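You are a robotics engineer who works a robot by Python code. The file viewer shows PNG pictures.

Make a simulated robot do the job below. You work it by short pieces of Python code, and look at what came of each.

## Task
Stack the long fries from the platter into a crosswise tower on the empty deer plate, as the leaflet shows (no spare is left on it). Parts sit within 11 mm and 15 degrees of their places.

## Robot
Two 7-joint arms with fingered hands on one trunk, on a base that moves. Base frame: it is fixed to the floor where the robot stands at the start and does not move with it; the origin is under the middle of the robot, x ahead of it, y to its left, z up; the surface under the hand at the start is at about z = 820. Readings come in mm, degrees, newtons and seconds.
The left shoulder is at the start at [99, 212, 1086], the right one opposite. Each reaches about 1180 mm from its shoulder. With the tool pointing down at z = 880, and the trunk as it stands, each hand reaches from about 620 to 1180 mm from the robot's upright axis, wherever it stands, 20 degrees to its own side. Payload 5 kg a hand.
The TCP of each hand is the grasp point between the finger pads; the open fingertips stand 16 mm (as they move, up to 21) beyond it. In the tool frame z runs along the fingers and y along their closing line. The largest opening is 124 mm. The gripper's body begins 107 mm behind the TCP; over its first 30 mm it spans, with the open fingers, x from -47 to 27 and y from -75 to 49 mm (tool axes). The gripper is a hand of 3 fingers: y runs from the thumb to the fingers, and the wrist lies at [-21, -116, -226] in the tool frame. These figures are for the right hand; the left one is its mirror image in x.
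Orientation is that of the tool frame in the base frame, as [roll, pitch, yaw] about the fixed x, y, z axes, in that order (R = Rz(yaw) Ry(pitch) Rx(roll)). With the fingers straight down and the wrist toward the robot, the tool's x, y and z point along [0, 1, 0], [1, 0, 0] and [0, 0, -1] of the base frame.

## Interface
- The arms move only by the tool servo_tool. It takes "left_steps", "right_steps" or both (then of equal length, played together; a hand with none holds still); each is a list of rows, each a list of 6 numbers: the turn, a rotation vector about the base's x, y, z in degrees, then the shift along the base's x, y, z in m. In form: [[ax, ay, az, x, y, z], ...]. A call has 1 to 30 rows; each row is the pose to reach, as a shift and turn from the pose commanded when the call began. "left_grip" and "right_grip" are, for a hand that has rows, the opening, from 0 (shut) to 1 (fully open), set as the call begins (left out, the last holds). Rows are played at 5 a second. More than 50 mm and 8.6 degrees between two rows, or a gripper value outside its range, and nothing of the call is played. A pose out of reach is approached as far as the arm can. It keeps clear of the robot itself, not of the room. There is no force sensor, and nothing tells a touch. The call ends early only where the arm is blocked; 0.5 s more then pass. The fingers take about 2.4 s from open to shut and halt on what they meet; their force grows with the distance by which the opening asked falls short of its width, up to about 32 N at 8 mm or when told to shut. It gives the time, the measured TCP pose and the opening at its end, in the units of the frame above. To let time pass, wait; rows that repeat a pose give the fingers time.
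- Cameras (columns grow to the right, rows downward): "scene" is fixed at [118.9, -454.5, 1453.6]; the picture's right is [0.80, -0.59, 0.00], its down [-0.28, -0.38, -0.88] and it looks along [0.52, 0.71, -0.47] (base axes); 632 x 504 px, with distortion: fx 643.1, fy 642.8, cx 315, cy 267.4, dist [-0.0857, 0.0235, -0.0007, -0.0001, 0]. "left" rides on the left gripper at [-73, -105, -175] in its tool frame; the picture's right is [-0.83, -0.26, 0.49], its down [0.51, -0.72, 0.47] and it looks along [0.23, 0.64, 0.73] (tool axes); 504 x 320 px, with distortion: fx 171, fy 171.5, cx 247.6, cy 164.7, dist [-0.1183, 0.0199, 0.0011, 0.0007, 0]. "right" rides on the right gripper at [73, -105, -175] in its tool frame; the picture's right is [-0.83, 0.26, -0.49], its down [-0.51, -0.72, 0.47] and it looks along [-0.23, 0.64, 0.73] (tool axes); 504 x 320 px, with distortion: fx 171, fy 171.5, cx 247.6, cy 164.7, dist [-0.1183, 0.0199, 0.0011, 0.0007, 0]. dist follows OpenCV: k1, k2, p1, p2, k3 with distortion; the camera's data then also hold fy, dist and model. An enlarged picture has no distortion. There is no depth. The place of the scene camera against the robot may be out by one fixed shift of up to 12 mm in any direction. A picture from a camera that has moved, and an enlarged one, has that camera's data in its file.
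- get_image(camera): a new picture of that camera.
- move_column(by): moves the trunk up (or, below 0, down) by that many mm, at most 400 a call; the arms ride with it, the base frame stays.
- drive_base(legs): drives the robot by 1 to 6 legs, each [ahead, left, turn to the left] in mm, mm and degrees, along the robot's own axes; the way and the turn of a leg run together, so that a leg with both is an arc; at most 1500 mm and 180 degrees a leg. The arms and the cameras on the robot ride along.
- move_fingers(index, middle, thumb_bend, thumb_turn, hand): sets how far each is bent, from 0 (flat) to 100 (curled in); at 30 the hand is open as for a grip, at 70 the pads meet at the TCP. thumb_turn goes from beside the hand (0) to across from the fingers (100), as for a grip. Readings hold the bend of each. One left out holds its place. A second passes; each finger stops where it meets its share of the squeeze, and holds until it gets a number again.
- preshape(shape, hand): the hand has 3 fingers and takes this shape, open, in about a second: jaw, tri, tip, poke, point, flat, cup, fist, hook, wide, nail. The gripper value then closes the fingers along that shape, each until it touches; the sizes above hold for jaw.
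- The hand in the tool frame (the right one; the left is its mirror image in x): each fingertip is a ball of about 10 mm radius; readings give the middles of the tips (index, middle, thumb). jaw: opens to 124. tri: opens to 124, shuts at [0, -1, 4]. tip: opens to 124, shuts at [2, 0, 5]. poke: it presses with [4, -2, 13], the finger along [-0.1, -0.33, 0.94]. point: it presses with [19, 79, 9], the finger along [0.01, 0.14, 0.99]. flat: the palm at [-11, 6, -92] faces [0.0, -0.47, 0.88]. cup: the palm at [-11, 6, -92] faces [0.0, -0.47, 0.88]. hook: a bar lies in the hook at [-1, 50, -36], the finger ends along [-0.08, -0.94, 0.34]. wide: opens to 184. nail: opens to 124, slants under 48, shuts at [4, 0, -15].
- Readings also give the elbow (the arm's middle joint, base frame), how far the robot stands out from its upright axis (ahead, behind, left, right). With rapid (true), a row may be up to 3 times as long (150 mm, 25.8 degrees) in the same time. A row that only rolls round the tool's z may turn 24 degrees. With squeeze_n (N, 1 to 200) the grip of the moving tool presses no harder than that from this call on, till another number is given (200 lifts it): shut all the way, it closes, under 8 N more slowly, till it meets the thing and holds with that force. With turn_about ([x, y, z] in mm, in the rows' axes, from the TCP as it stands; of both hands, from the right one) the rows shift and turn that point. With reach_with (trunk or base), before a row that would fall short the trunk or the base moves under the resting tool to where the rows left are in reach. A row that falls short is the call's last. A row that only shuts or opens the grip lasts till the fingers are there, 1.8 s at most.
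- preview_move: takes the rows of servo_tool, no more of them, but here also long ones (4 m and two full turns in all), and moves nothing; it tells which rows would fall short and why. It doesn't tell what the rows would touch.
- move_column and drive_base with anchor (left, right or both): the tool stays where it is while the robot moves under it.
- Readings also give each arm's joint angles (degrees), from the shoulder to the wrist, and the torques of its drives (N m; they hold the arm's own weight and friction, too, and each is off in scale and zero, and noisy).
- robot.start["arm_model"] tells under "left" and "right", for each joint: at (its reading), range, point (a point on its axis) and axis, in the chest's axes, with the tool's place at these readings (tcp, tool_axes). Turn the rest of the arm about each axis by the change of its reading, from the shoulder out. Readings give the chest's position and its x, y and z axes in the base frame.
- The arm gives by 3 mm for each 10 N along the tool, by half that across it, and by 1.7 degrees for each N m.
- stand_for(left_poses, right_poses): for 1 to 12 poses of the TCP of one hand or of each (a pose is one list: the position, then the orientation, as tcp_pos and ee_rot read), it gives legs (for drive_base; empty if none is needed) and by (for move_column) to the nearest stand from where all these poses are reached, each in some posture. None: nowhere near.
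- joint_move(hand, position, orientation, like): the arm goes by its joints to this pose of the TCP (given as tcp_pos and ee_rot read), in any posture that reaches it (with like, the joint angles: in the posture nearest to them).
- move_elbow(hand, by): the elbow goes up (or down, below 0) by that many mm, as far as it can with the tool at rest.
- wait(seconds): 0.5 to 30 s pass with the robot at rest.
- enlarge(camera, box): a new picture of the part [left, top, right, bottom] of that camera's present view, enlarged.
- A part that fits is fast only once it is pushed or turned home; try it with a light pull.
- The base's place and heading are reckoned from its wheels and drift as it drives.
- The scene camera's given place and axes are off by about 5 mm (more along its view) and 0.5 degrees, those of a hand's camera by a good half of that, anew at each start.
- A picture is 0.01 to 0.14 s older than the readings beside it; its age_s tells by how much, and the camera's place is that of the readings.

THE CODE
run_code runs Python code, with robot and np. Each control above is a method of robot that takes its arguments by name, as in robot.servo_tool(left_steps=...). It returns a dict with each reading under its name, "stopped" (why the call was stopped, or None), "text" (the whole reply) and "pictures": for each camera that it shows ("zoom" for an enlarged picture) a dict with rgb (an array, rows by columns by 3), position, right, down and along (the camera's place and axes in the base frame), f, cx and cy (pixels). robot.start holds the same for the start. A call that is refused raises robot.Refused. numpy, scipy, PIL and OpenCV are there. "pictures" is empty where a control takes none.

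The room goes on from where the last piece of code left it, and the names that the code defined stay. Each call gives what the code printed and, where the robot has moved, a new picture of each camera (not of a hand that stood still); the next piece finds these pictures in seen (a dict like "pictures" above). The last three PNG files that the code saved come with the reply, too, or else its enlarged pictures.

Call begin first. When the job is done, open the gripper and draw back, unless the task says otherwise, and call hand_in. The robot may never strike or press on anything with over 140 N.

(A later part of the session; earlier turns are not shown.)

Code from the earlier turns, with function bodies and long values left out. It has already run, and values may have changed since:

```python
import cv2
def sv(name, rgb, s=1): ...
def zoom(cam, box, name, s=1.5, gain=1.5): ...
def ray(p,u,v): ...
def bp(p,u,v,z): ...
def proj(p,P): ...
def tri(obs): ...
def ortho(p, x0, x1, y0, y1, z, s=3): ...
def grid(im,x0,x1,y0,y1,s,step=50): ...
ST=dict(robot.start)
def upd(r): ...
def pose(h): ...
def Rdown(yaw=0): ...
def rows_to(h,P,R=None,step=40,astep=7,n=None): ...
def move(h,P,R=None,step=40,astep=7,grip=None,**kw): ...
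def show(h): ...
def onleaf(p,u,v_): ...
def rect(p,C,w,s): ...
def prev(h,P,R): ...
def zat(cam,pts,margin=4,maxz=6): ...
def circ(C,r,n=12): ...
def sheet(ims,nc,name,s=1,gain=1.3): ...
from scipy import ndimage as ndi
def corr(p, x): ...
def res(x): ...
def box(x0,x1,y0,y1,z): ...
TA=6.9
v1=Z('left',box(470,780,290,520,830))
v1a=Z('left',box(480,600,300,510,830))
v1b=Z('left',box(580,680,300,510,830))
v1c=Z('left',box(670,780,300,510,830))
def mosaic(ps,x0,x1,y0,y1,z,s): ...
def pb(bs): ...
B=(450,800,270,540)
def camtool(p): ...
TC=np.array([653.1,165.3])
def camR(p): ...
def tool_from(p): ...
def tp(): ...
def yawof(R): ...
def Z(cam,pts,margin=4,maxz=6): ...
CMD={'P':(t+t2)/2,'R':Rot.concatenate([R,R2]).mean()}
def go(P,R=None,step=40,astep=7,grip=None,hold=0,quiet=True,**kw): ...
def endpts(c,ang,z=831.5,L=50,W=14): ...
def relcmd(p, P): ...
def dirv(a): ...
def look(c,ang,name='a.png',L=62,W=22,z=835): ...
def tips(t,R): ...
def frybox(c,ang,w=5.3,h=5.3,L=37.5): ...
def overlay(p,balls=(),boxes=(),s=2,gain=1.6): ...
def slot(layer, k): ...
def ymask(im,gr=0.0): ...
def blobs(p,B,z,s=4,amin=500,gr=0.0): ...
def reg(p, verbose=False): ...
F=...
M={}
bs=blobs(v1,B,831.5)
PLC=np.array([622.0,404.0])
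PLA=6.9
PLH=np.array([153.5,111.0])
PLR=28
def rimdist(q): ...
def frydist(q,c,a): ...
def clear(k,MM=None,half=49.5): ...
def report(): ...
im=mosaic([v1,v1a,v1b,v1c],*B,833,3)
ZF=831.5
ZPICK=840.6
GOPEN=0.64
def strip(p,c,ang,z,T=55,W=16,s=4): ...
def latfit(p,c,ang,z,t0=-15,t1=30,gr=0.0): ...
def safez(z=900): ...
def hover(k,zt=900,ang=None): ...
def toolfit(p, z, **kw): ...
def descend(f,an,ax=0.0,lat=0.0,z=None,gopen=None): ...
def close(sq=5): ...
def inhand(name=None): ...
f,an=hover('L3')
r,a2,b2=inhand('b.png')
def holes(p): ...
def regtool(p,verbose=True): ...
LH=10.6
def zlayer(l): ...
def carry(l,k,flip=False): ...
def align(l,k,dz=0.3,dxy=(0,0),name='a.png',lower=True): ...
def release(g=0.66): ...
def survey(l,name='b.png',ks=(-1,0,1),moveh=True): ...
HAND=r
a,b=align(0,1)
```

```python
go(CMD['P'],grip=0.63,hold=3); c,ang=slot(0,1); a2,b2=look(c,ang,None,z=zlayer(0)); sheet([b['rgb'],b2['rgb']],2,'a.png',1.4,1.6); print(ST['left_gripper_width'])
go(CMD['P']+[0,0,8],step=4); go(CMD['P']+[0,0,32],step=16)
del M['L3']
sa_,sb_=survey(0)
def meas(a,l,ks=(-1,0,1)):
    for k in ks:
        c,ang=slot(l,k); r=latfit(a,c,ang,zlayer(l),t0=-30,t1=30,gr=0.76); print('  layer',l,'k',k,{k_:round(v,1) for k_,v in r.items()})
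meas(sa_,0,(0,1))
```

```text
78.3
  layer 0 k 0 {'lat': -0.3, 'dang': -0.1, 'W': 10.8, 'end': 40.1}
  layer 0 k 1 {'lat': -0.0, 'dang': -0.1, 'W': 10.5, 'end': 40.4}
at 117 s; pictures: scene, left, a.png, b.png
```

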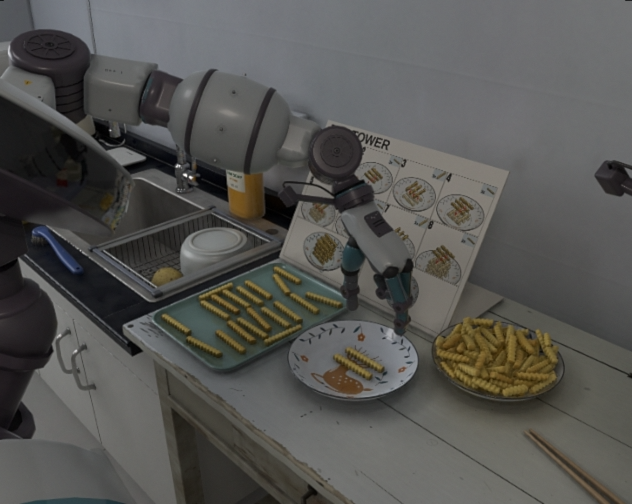

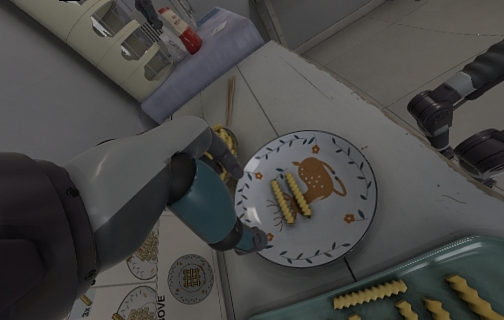

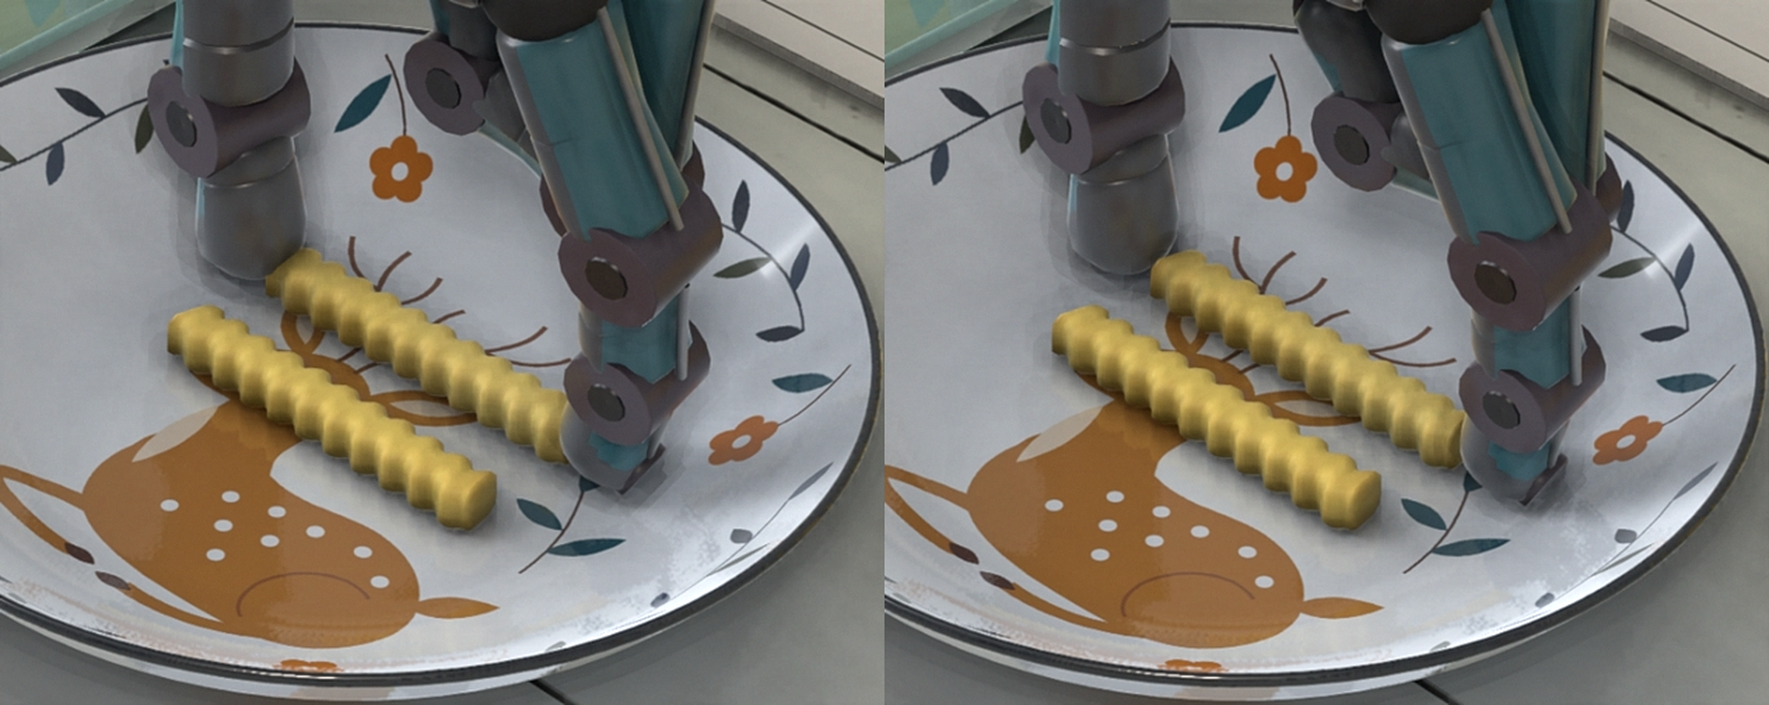

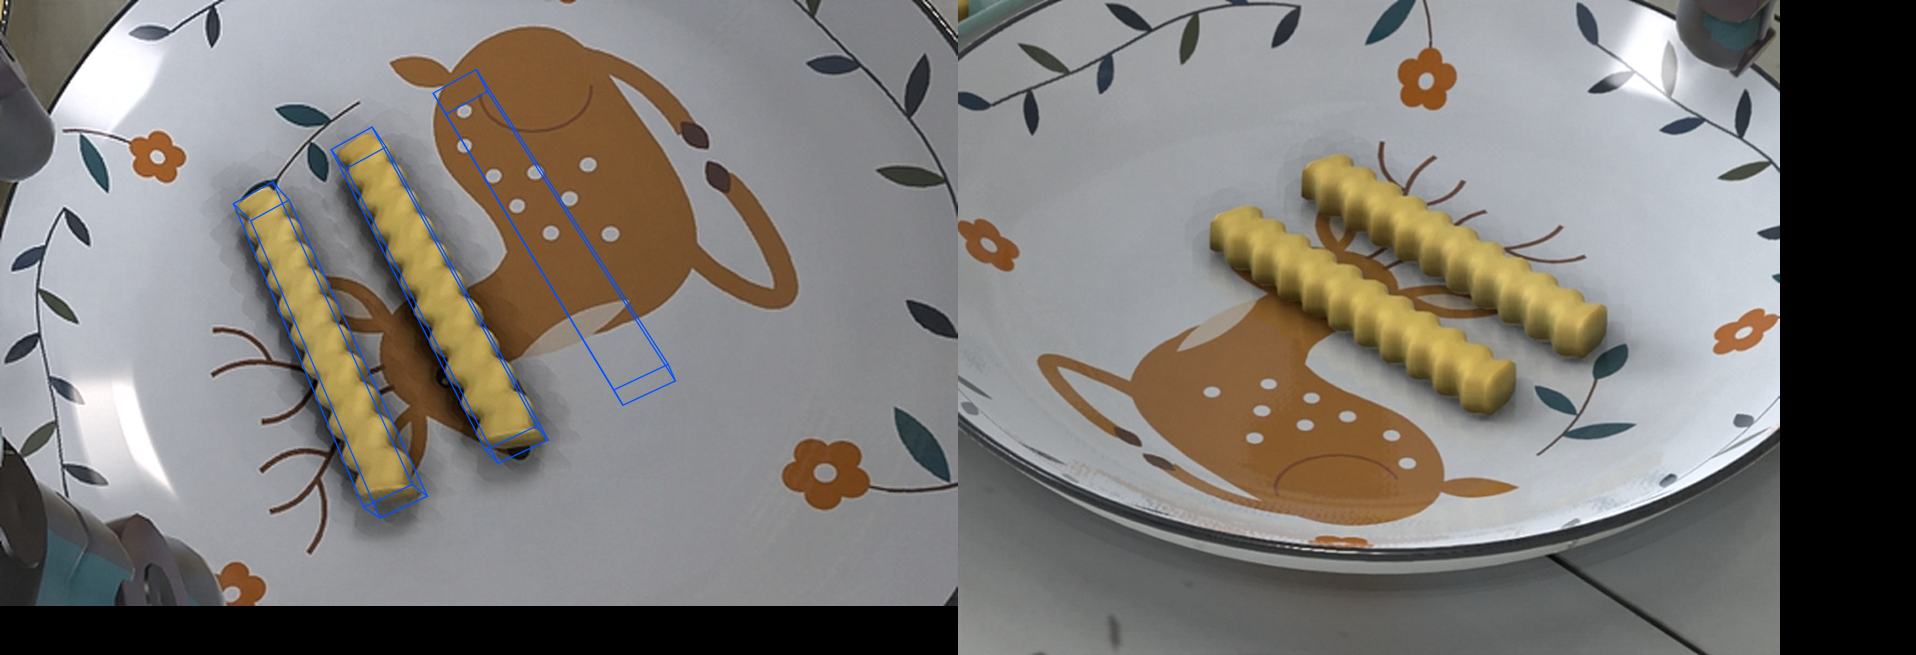

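```python
def descend(f,an,ax=0.0,lat=0.0,z=None,gopen=None,push=0.0,hi=3.5):
    T=f+(1.0+ax)*dirv(an)+(0.4+lat)*dirv(an+90)
    go([T[0],T[1],868],an,step=20,grip=gopen); go([T[0],T[1],854],step=8,hold=1)
    p=Z('left',endpts(f,an,L=62,W=22)); r=toolfit(p,ZF+(p['tcp'][2]-CMD['P'][2])*0.5)
    print('  close look',{k:round(v,1) for k,v in r.items()})
    dl=np.clip(r['lat']+0.4+lat,-2.5,2.5) if 9.5<r['W']<13 else 0
    da=np.clip(r['end']-(38.2-ax),-2,2) if abs(r['end']-(38.2-ax))<4 else 0
    T=T+dl*dirv(an+90)+da*dirv(an)
    z=z or ZPICK
    if push:
        go([T[0],T[1],z+hi],step=4)
        T=T+(push+np.sign(push)*1.2)*dirv(an); go([T[0],T[1],z+hi],step=2)
        T=T-np.sign(push)*1.2*dirv(an); go([T[0],T[1],z+hi-1],step=2,hold=1)
        p=Z('left',endpts(T,an,L=62,W=22)); r=toolfit(p,ZF+(p['tcp'][2]-CMD['P'][2])*0.5)
        print('  pushed',{k:round(v,1) for k,v in r.items()})
        if 9.5<r['W']<13: T=T+np.clip(r['lat']+0.4+lat,-2,2)*dirv(an+90)
    go([T[0],T[1],z],step=4,hold=1,quiet=False)
def grab(k,name='a.png'):
    global HAND
    close(); 
    assert 67<ST['left_gripper_width']<76
    r0,a1,b1=inhand(None); go(CMD['P']+[0,0,24],step=6); HAND,a2,b2=inhand(None)
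    if not(9.5<HAND['W']<13 and abs(HAND['dang'])<4): HAND=r0
    sheet([b1['rgb'],b2['rgb'],a1['rgb'],a2['rgb']],2,name,1.1,1.6)
    assert 67<ST['left_gripper_width']<76
    del M[k]
def release(g=0.64):
    go(CMD['P'],grip=g,hold=3); 
    go(CMD['P']+[0,0,8],step=4); go(CMD['P']+[0,0,32],step=16)
f,an=hover('R2'); descend(f,an,ax=-1,push=-6); grab('R2')
carry(0,-1); a,b=align(0,-1,name='b.png')
```

```text
R2 seen [536.7 340.2] L 76.7 W 11.4 cmd [536.8 339.3 831.6] -85.1
  close look {'lat': -1.6, 'dang': -0.5, 'W': 12.1, 'end': 38.9}
  pushed {'lat': 0.1, 'dang': -0.5, 'W': 12.2, 'end': 43.4}
at [535.9 345.6 840.6] err [ 1.3  0.  -0.3] [ 0.  -0.   0.2] w 81.9
  shut 71.9 [0.3, 44.6, 4.4] [0.3, -45.9, 4.1]
  in hand {'lat': -0.6, 'dang': -0.4, 'W': 12.3, 'end': 39.6} w 71.9
  in hand {'lat': -0.6, 'dang': -0.6, 'W': 11.9, 'end': 39.6} w 71.6
reg 7 [-1.25 -0.12 -0.11 -0.01 -0.05  0.04]
  fit {'lat': -0.9, 'dang': -0.9, 'W': 12.3, 'end': 39.4} fry at [626.4 162.1 842.9] want [627.2 162.2] yaw -83.7 tcp-cmd [ 0.1  0.  -1.6]
at [628.1 161.4 846.5] err [-0.1  0.   0. ] [ 0.5  0.3 -0.2] w 69.7
at 135 s; pictures: scene, left, a.png, b.png
```

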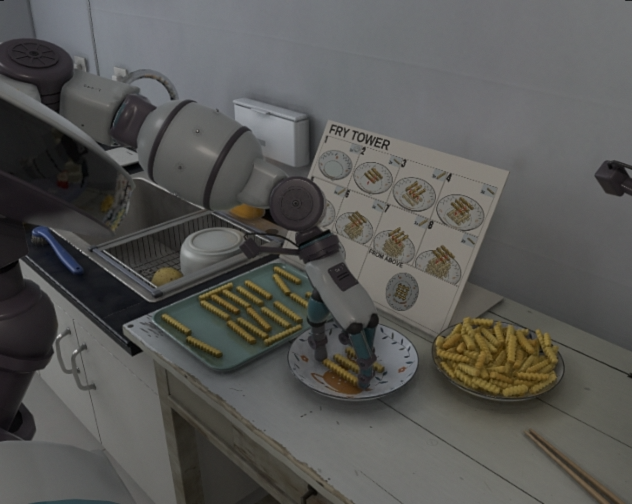

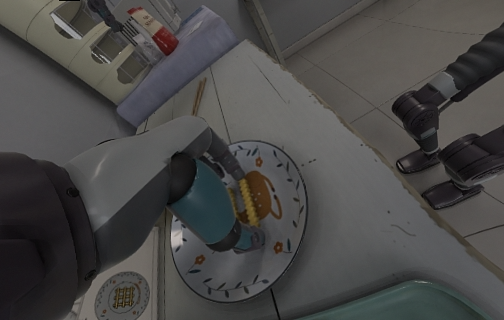

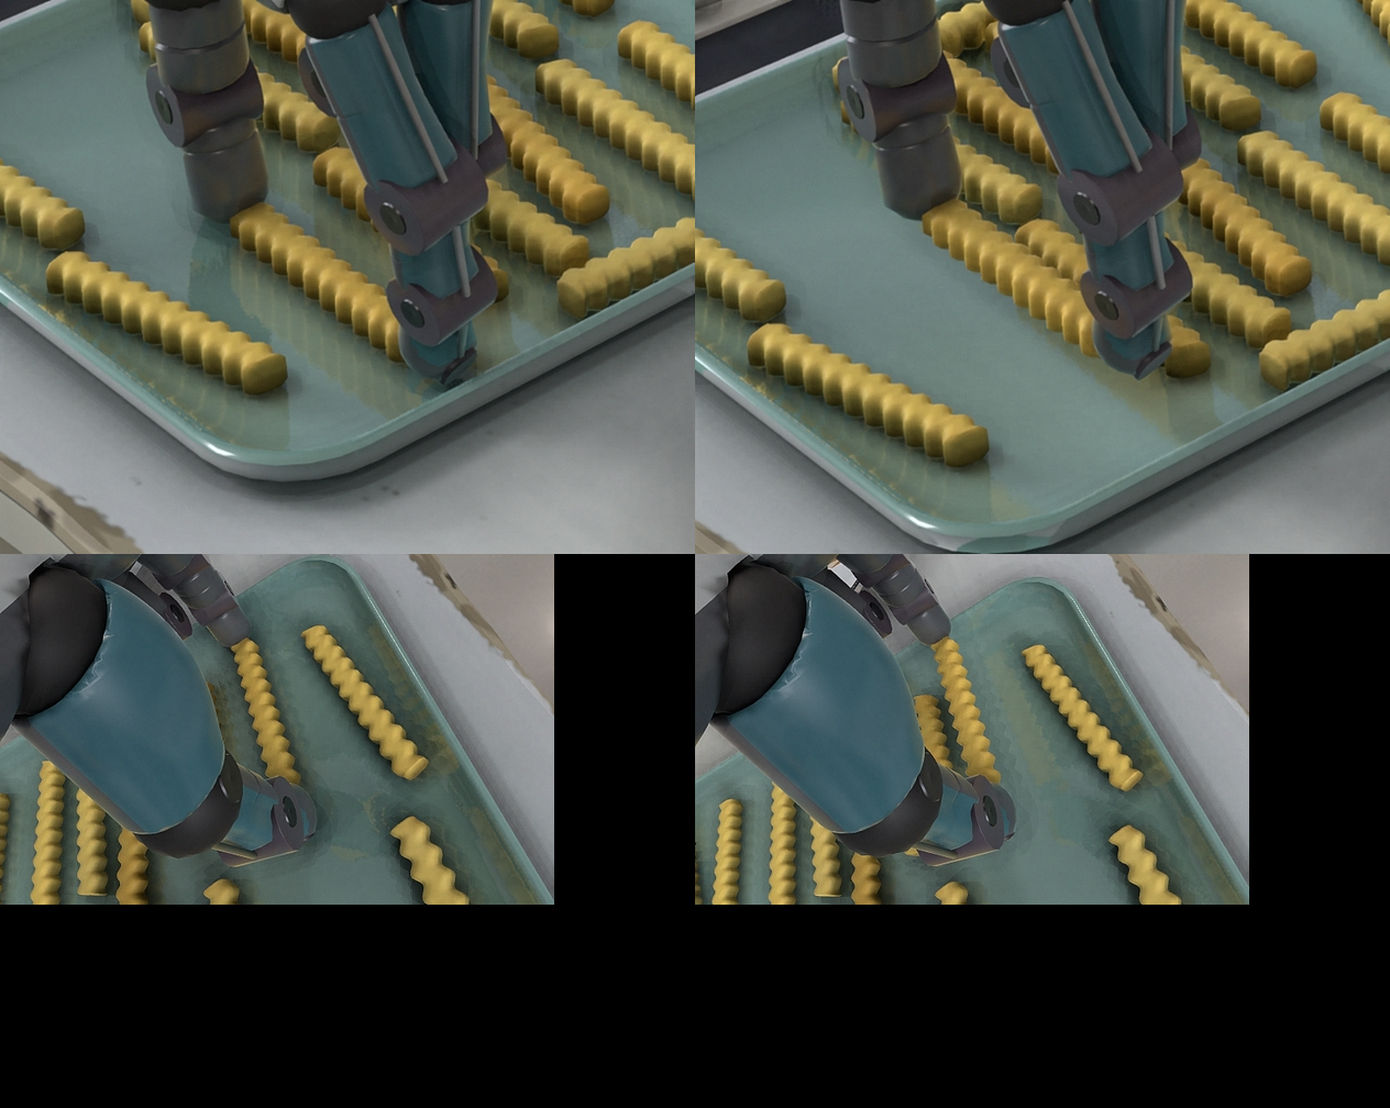

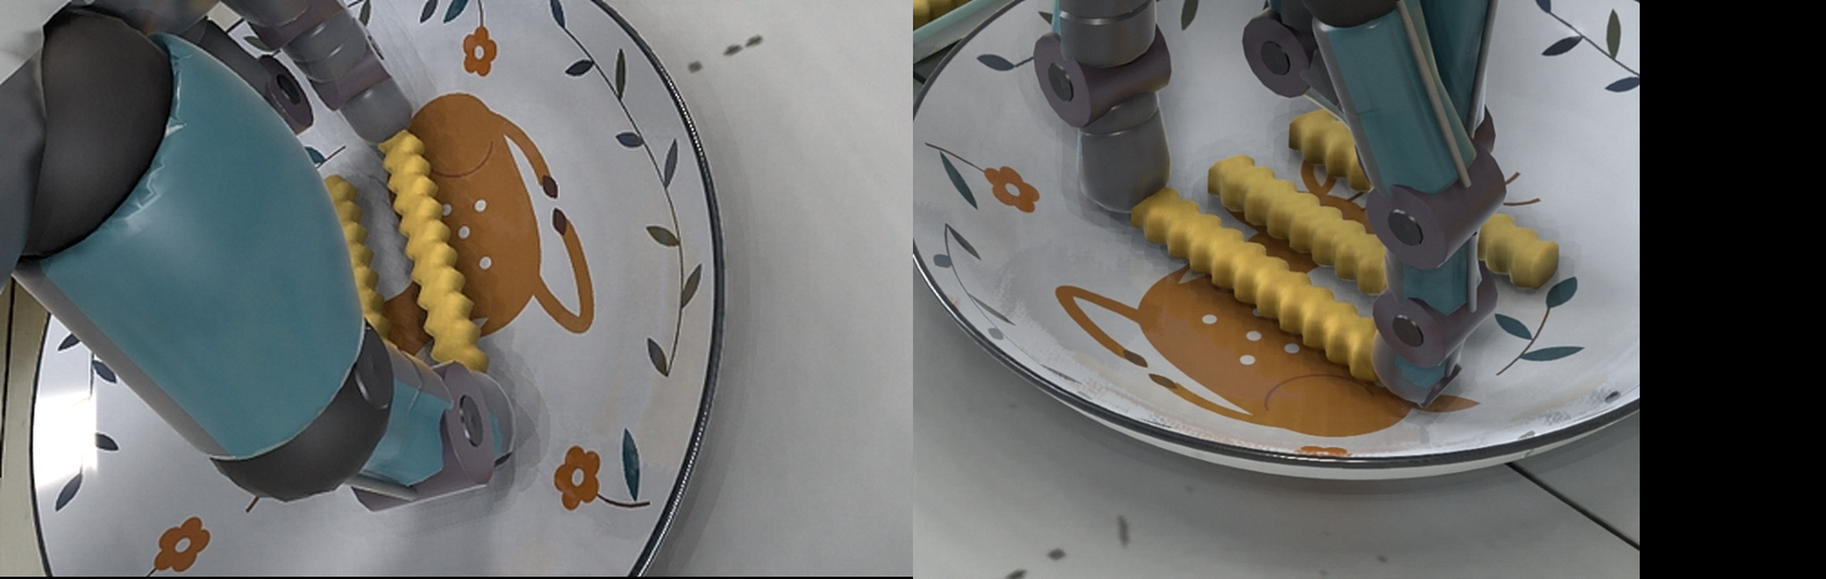

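```python
go(CMD['P']+[0,0,-1.7],step=2,quiet=False); release()
sa_,sb_=survey(0); meas(sa_,0); report()
def align(l,k,dz=0.3,dxy=(0,0),name='a.png',lower=True):
    c,ang=slot(l,k); c=c+np.array([*dxy,0])
    p=regtool(Z('left',np.vstack([circ([*TC,838],80),[CMD['P']]])))
    h=Z('left',endpts(CMD['P'],ang,z=CMD['P'][2]-9,L=55,W=20))
    r=toolfit(h,h['tcp'][2]-9.1,gr=0.76)
    ok=9.5<r['W']<13 and abs(r['lat'])<2 and abs(r['dang'])<2.5
    lat=r['lat'] if ok else HAND['lat']
    axo=(ST['left_fingertips'][0][1]+ST['left_fingertips'][2][1])/2
    t=p['tcp'].copy(); zt=0.5*CMD['P'][2]+0.25*t[2]+0.25*ST['left_tcp_pos'][2]
    # keep the view ray to the plate when z is replaced
    t[:2]+=0.5*(p['position'][:2]-TC)/(p['position'][2]-832)*(zt-t[2]); t[2]=zt
    fc=t+p['R'].apply([lat,axo,9.1]); ya=yawof(p['R'])+(HAND['dang'])
    print('  fit',{k_:round(v,1) for k_,v in r.items()},'fry at',fc.round(1),'want',c[:2].round(1),'yaw',round(ya,1),'tcp-cmd',(p['tcp']-CMD['P']).round(1))
    d=np.array([c[0],c[1],zlayer(l)+dz])-fc
    d[:2]=np.clip(d[:2],-4,4)
    go(CMD['P']+[d[0],d[1],-3],yawof(CMD['R'])+np.clip(ang-ya,-2,2))
    if lower: go(CMD['P']+[0,0,d[2]+3],step=2,hold=1,quiet=False)
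    return look(c,ang,name,z=zlayer(l))
```

```text
at [628.1 161.4 844.8] err [-1.1  1.5 -0.6] [ 0.5  0.3 -0.2] w 69.7
  layer 0 k -1 {'lat': -0.3, 'dang': -0.3, 'W': 11.0, 'end': 39.9}
  layer 0 k 0 {'lat': -0.3, 'dang': -0.1, 'W': 10.8, 'end': 39.9}
  layer 0 k 1 {'lat': -0.0, 'dang': -0.0, 'W': 10.5, 'end': 40.4}
L1 [487.8 444.1] -80.7 [(-7.5, 'rim'), (-4.0, 'R1')]
L4 [565.  443.6] -80.7 [(-4.7, 'CL'), (-7.4, 'R3')]
L5 [590.  450.7] -83.0 [(-13.9, 'CL'), (2.1, 'R4')]
L6 [615.3 454.3] -83.3 [(-13.3, 'CL'), (-9.0, 'R5')]
L7 [641.4 449.8] -86.2 [(-8.1, 'CL'), (-4.1, 'R6')]
L8 [666.3 459. ] -85.5 [(-0.2, 'rim'), (0.7, 'R7')]
L9 [712.8 448.3] -104.6 [(-0.8, 'L10'), (-9.8, 'R8')]
L10 [742.1 471.9] -85.3 [(-4.3, 'rim'), (15.5, 'rim')]
R1 [494.9 356.5] -74.1 [(-2.6, 'L1'), (16.9, 'rim')]
R3 [566.8 356.4] -87.3 [(-8.8, 'L4'), (2.3, 'CR')]
R4 [587.8 354.3] -82.7 [(-3.4, 'L4'), (-15.1, 'CR')]
R5 [612.1 371.9] -94.2 [(-12.1, 'L6'), (1.0, 'R4')]
R6 [639.  357.8] -85.7 [(-4.0, 'L7'), (-13.2, 'CR')]
R7 [666.5 361.9] -88.7 [(0.4, 'L8'), (2.1, 'rim')]
R8 [707.6 365.8] -87.4 [(-13.1, 'L9'), (1.0, 'rim')]
R9 [742.6 356.2] -69.7 [(4.0, 'R8'), (-11.5, 'rim')]
CL [598.8 500. ] 7.0 [(0.5, 'rim'), (0.3, 'rim')]
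CR [618.5 305.5] 1.5 [(5.3, 'R3'), (-3.6, 'rim')]
at 140 s; pictures: scene, left, b.png
```

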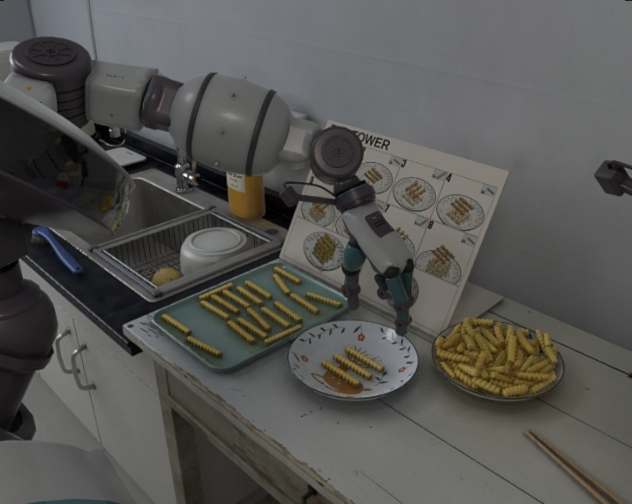

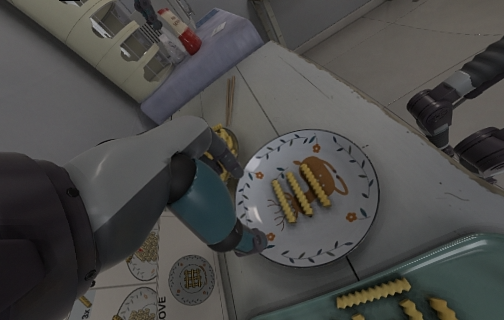

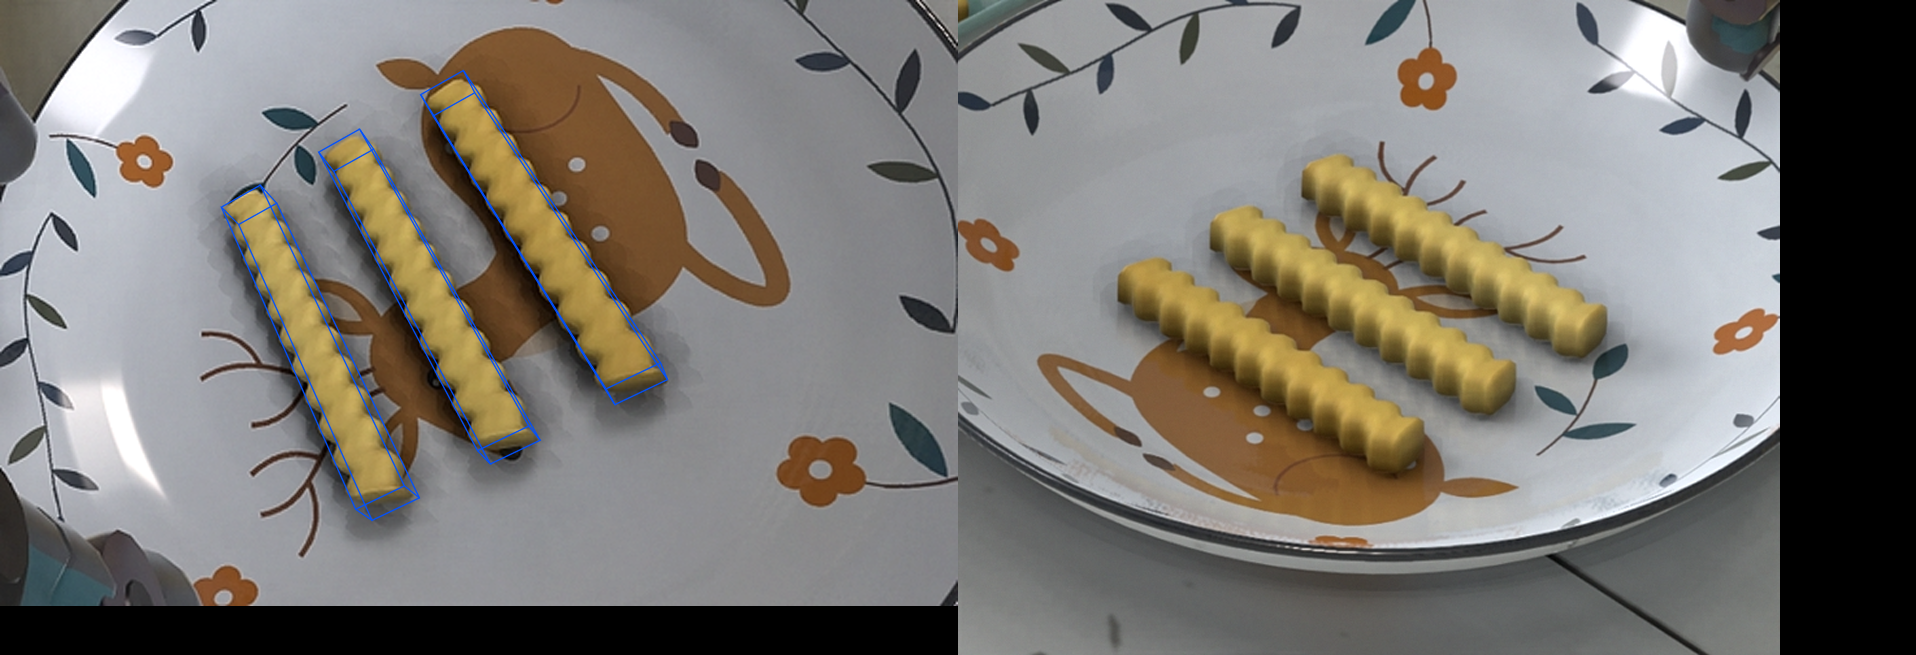

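```python
f,an=hover('CL'); show('left'); descend(f,an,lat=-0.5,z=841.2); a0,b0=look(f,an,'c.png'); grab('CL')
```

```text
CL seen [598.8 499.4] L 76.1 W 10.9 cmd [599.7 499.1 832. ] 7.0
left [595.9, 527.2, 879.0] [-179.8, 0.2, 97.1] w 79.1 j [19.4, 70.0, 30.9, 123.4, 62.7, -79.3, 28.9] el [85.7, 666.0, 950.2] t 143.3
  close look {'lat': -0.9, 'dang': -0.4, 'W': 11.8, 'end': 35.9}
at [598.9 497.8 841.2] err [0.7 0.1 0. ] [-0.2  0.2  0.1] w 79.1
  shut 69.8 [0.3, 44.6, 5.0] [0.3, -46.1, 3.8]
  in hand {'lat': 0.2, 'dang': 0.5, 'W': 12.4, 'end': 38.9} w 69.8
  in hand {'lat': 0.7, 'dang': -0.4, 'W': 11.3, 'end': 38.9} w 69.9
at 149 s; pictures: scene, left, c.png, a.png
```

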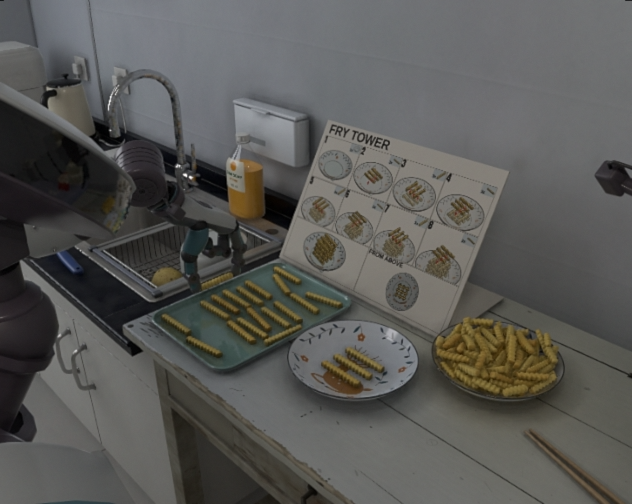

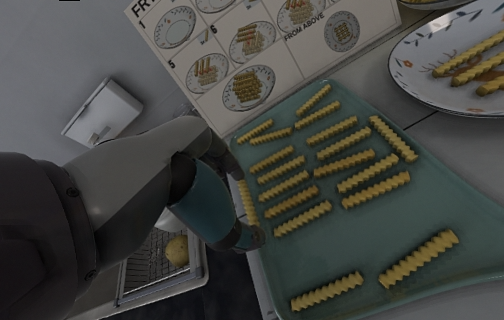

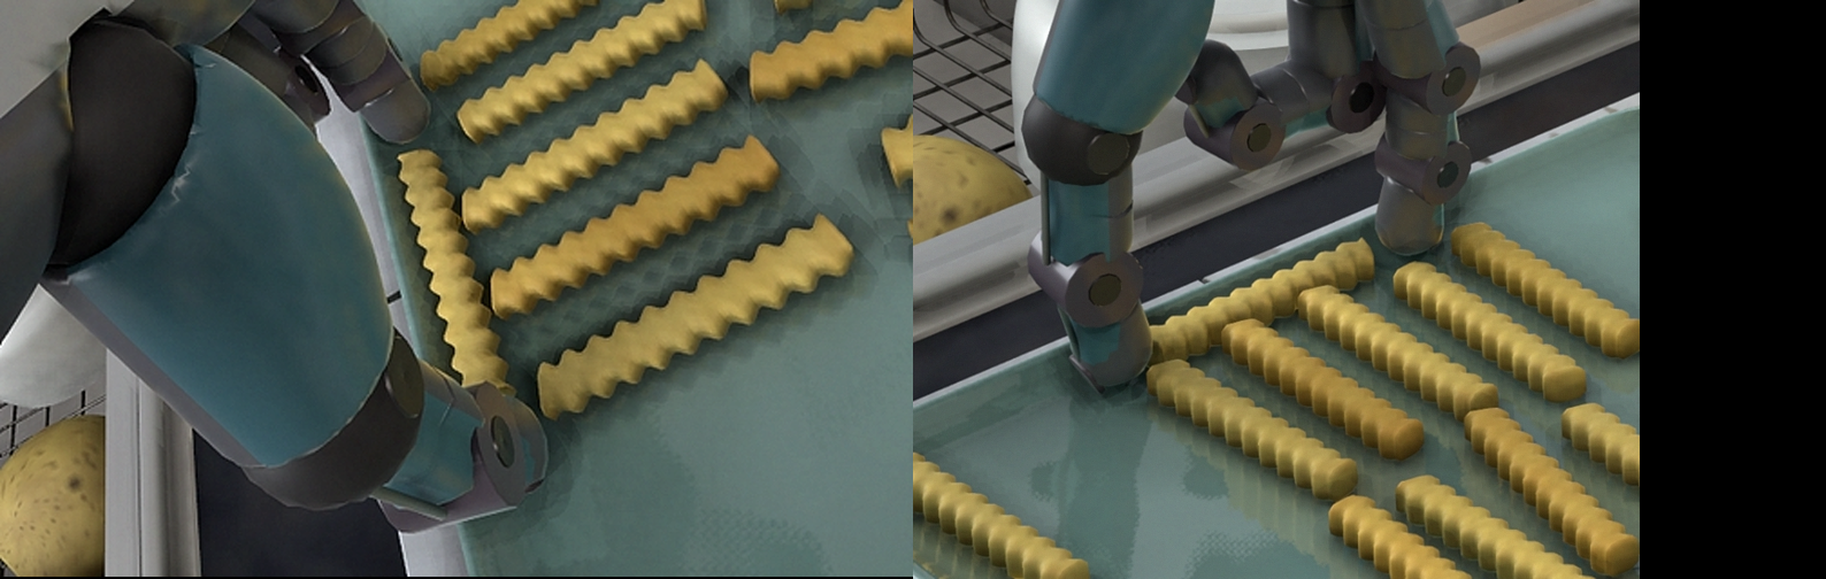

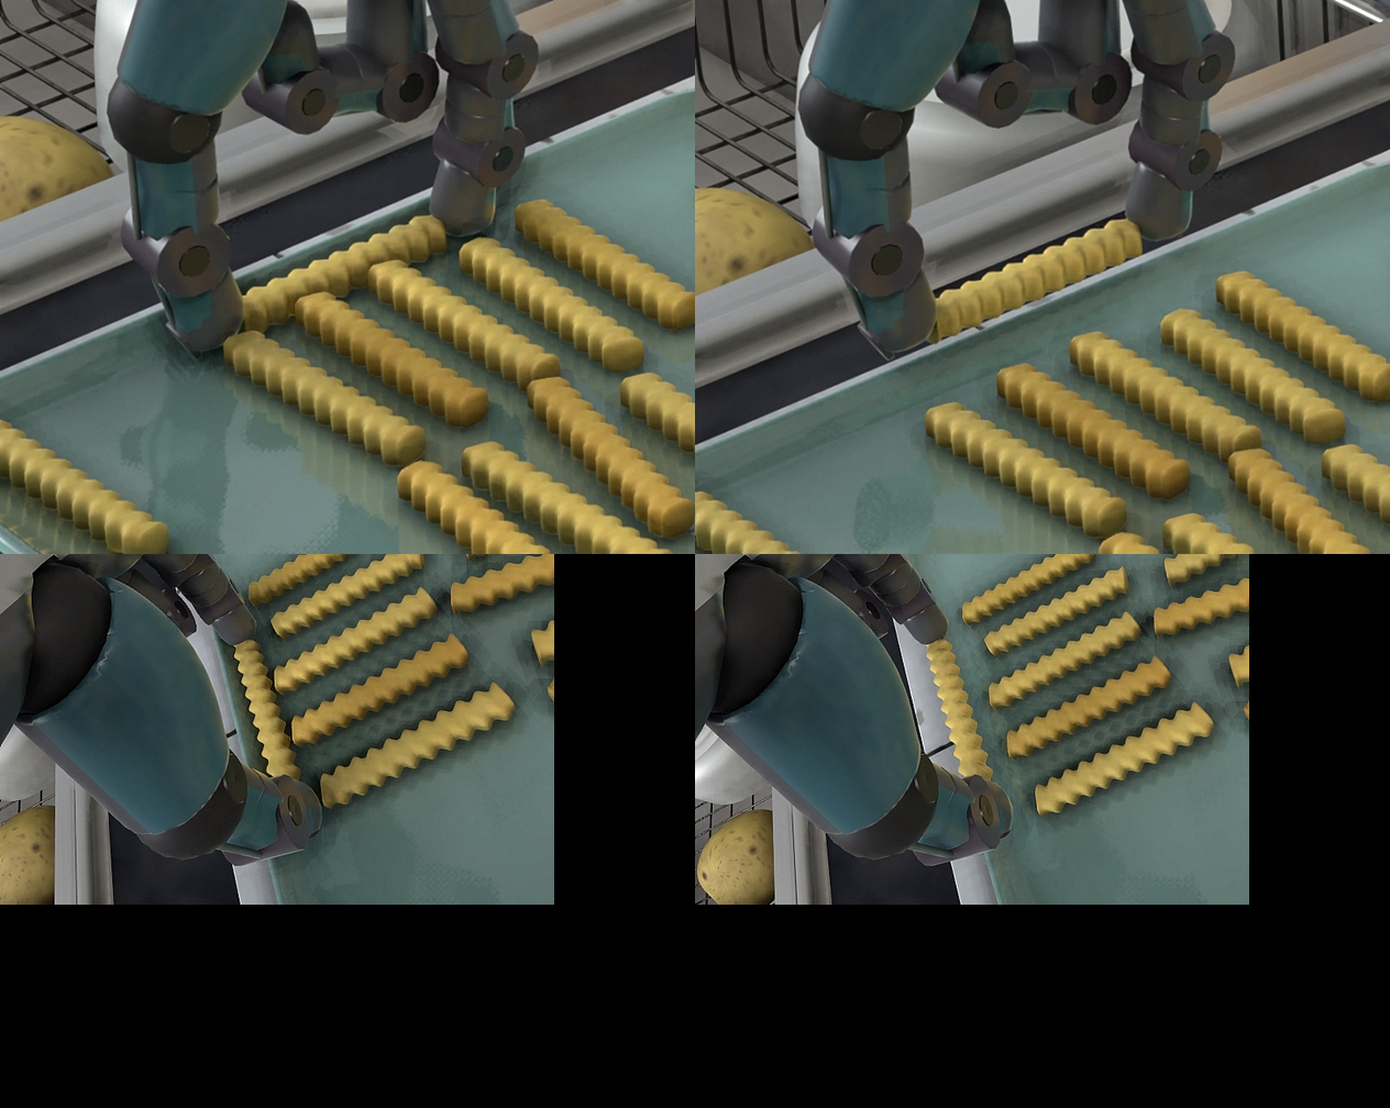

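```python
def descend(f,an,ax=0.0,lat=0.0,z=None,gopen=None,push=0.0,hi=3.5):
    T=f+(0.3+ax)*dirv(an)+(0.0+lat)*dirv(an+90)
    go([T[0],T[1],868],an,step=20,grip=gopen); go([T[0],T[1],854],step=8,hold=1)
    p=Z('left',endpts(f,an,L=62,W=22)); r=toolfit(p,ZF+(p['tcp'][2]-CMD['P'][2])*0.5)
    print('  close look',{k:round(v,1) for k,v in r.items()})
    dl=np.clip(r['lat']+0.2+lat,-2.5,2.5) if 9.5<r['W']<13 else 0
    da=np.clip(r['end']-(39.0-ax),-2.5,2.5) if abs(r['end']-(39.0-ax))<4.5 else 0
    T=T+dl*dirv(an+90)+da*dirv(an)
    z=z or ZPICK
    if push:
        go([T[0],T[1],z+hi],step=4)
        T=T+(push+np.sign(push)*1.2)*dirv(an); go([T[0],T[1],z+hi],step=2)
        T=T-np.sign(push)*1.2*dirv(an); go([T[0],T[1],z+hi-1],step=2,hold=1)
        p=Z('left',endpts(T,an,L=62,W=22)); r=toolfit(p,ZF+(p['tcp'][2]-CMD['P'][2])*0.5)
        print('  pushed',{k:round(v,1) for k,v in r.items()})
        if 9.5<r['W']<13: T=T+np.clip(r['lat']+0.2+lat,-2,2)*dirv(an+90)
    go([T[0],T[1],z],step=4,hold=1,quiet=False)
def grab(k,name='a.png'):
    global HAND
    close(); 
    assert 67<ST['left_gripper_width']<76
    r0,a1,b1=inhand(None); go(CMD['P']+[0,0,24],step=6); HAND,a2,b2=inhand(None)
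    if not(9.5<HAND['W']<13 and abs(HAND['dang'])<4): HAND=r0
    sheet([b1['rgb'],b2['rgb']],2,name,1.1,1.6)
    assert 67<ST['left_gripper_width']<76
    del M[k]
carry(1,1); show('left'); a,b=align(1,1,dz=1.3,name='b.png')
```

```text
left [652.3, 191.1, 865.0] [-179.9, 0.2, 97.1] w 69.9 j [-10.5, 134.5, 36.5, 132.2, 57.5, -56.4, 101.2] el [367.0, 535.3, 1318.8] t 154.4
reg 5 [ 0.64 -0.04  0.43 -0.    0.05  0.01]
  fit {'lat': -0.4, 'dang': 2.3, 'W': 13.5, 'end': 38.9} fry at [651.1 191.3 855.2] want [650.  191.2] yaw 6.7 tcp-cmd [ 1.2 -0.5 -0.2]
at [649.6 191.2 856.4] err [1.5 0.7 0.2] [-0.2  0.1 -0.1] w 70.3
at 156 s; pictures: scene, left, b.png
```

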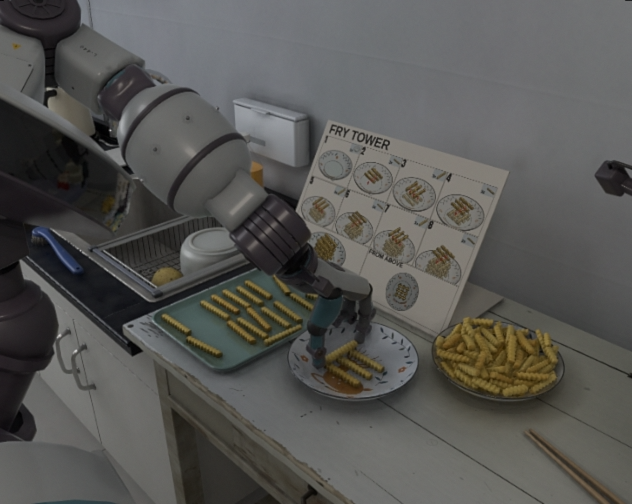

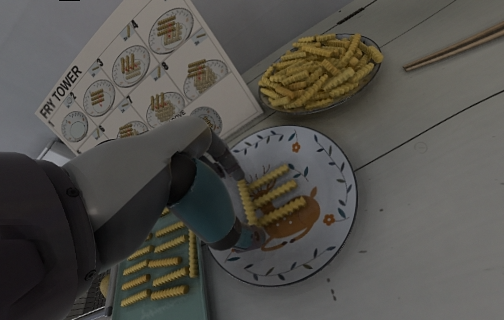

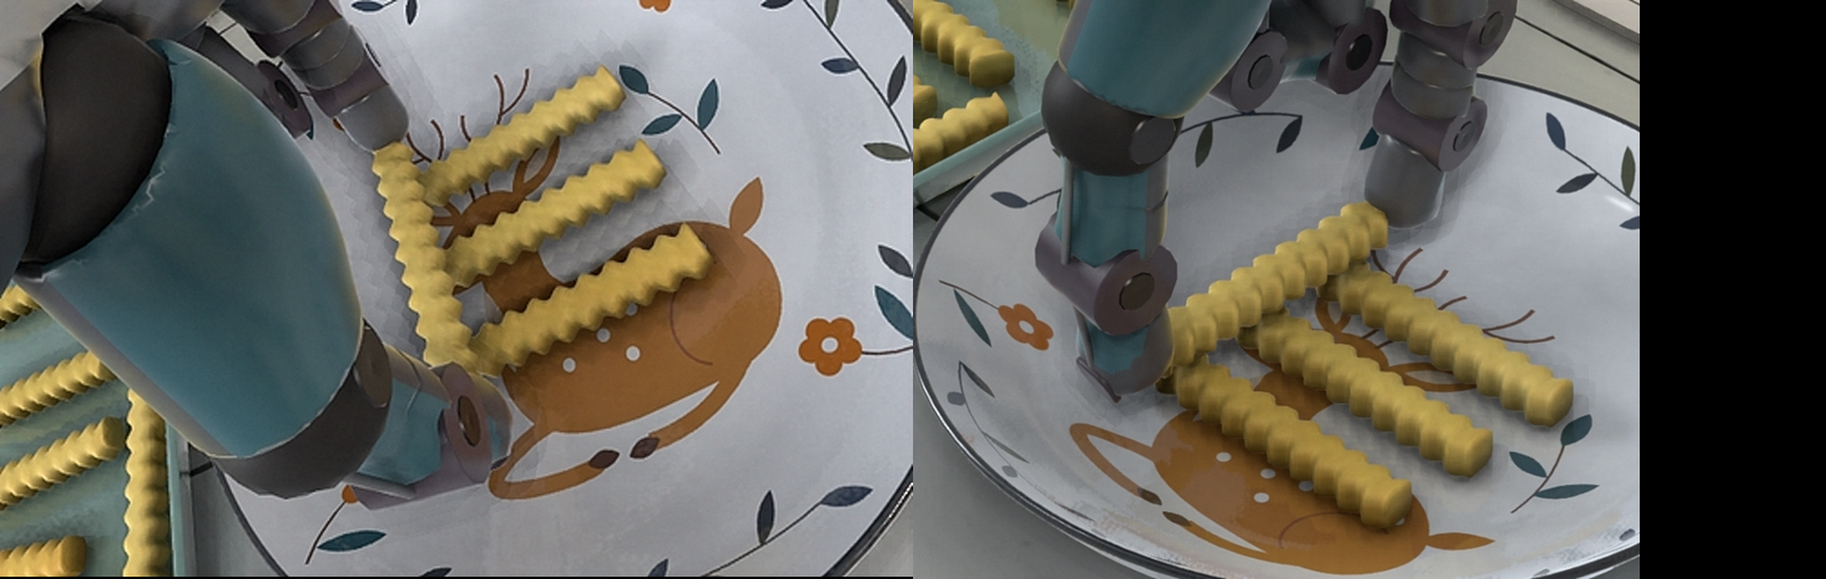

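```python
c,ang=slot(1,1)
go(CMD['P']+[0,0,-0.6],step=2,hold=1); a1,b1=look(c,ang,None,z=zlayer(1))
go(CMD['P'],grip=0.65,hold=3); a2,b2=look(c,ang,None,z=zlayer(1)); sheet([b['rgb'],b1['rgb'],b2['rgb']],3,'a.png',1,1.6)
go(CMD['P']+[0,0,8],step=4); go(CMD['P']+[0,0,32],step=16)
sa_,sb_=survey(1); meas(sa_,1,(1,))
sv('c.png',overlay(sb_,[],[frybox([*slot(1,1)[0][:2],zlayer(1)],TA),frybox([*slot(0,-1)[0][:2],zlayer(0)],TA-90)],2))
```

```text
layer 1 k 1 {'lat': 0.3, 'dang': -0.8, 'W': 13.8, 'end': 37.1}
at 161 s; pictures: scene, left, a.png, b.png, c.png
```

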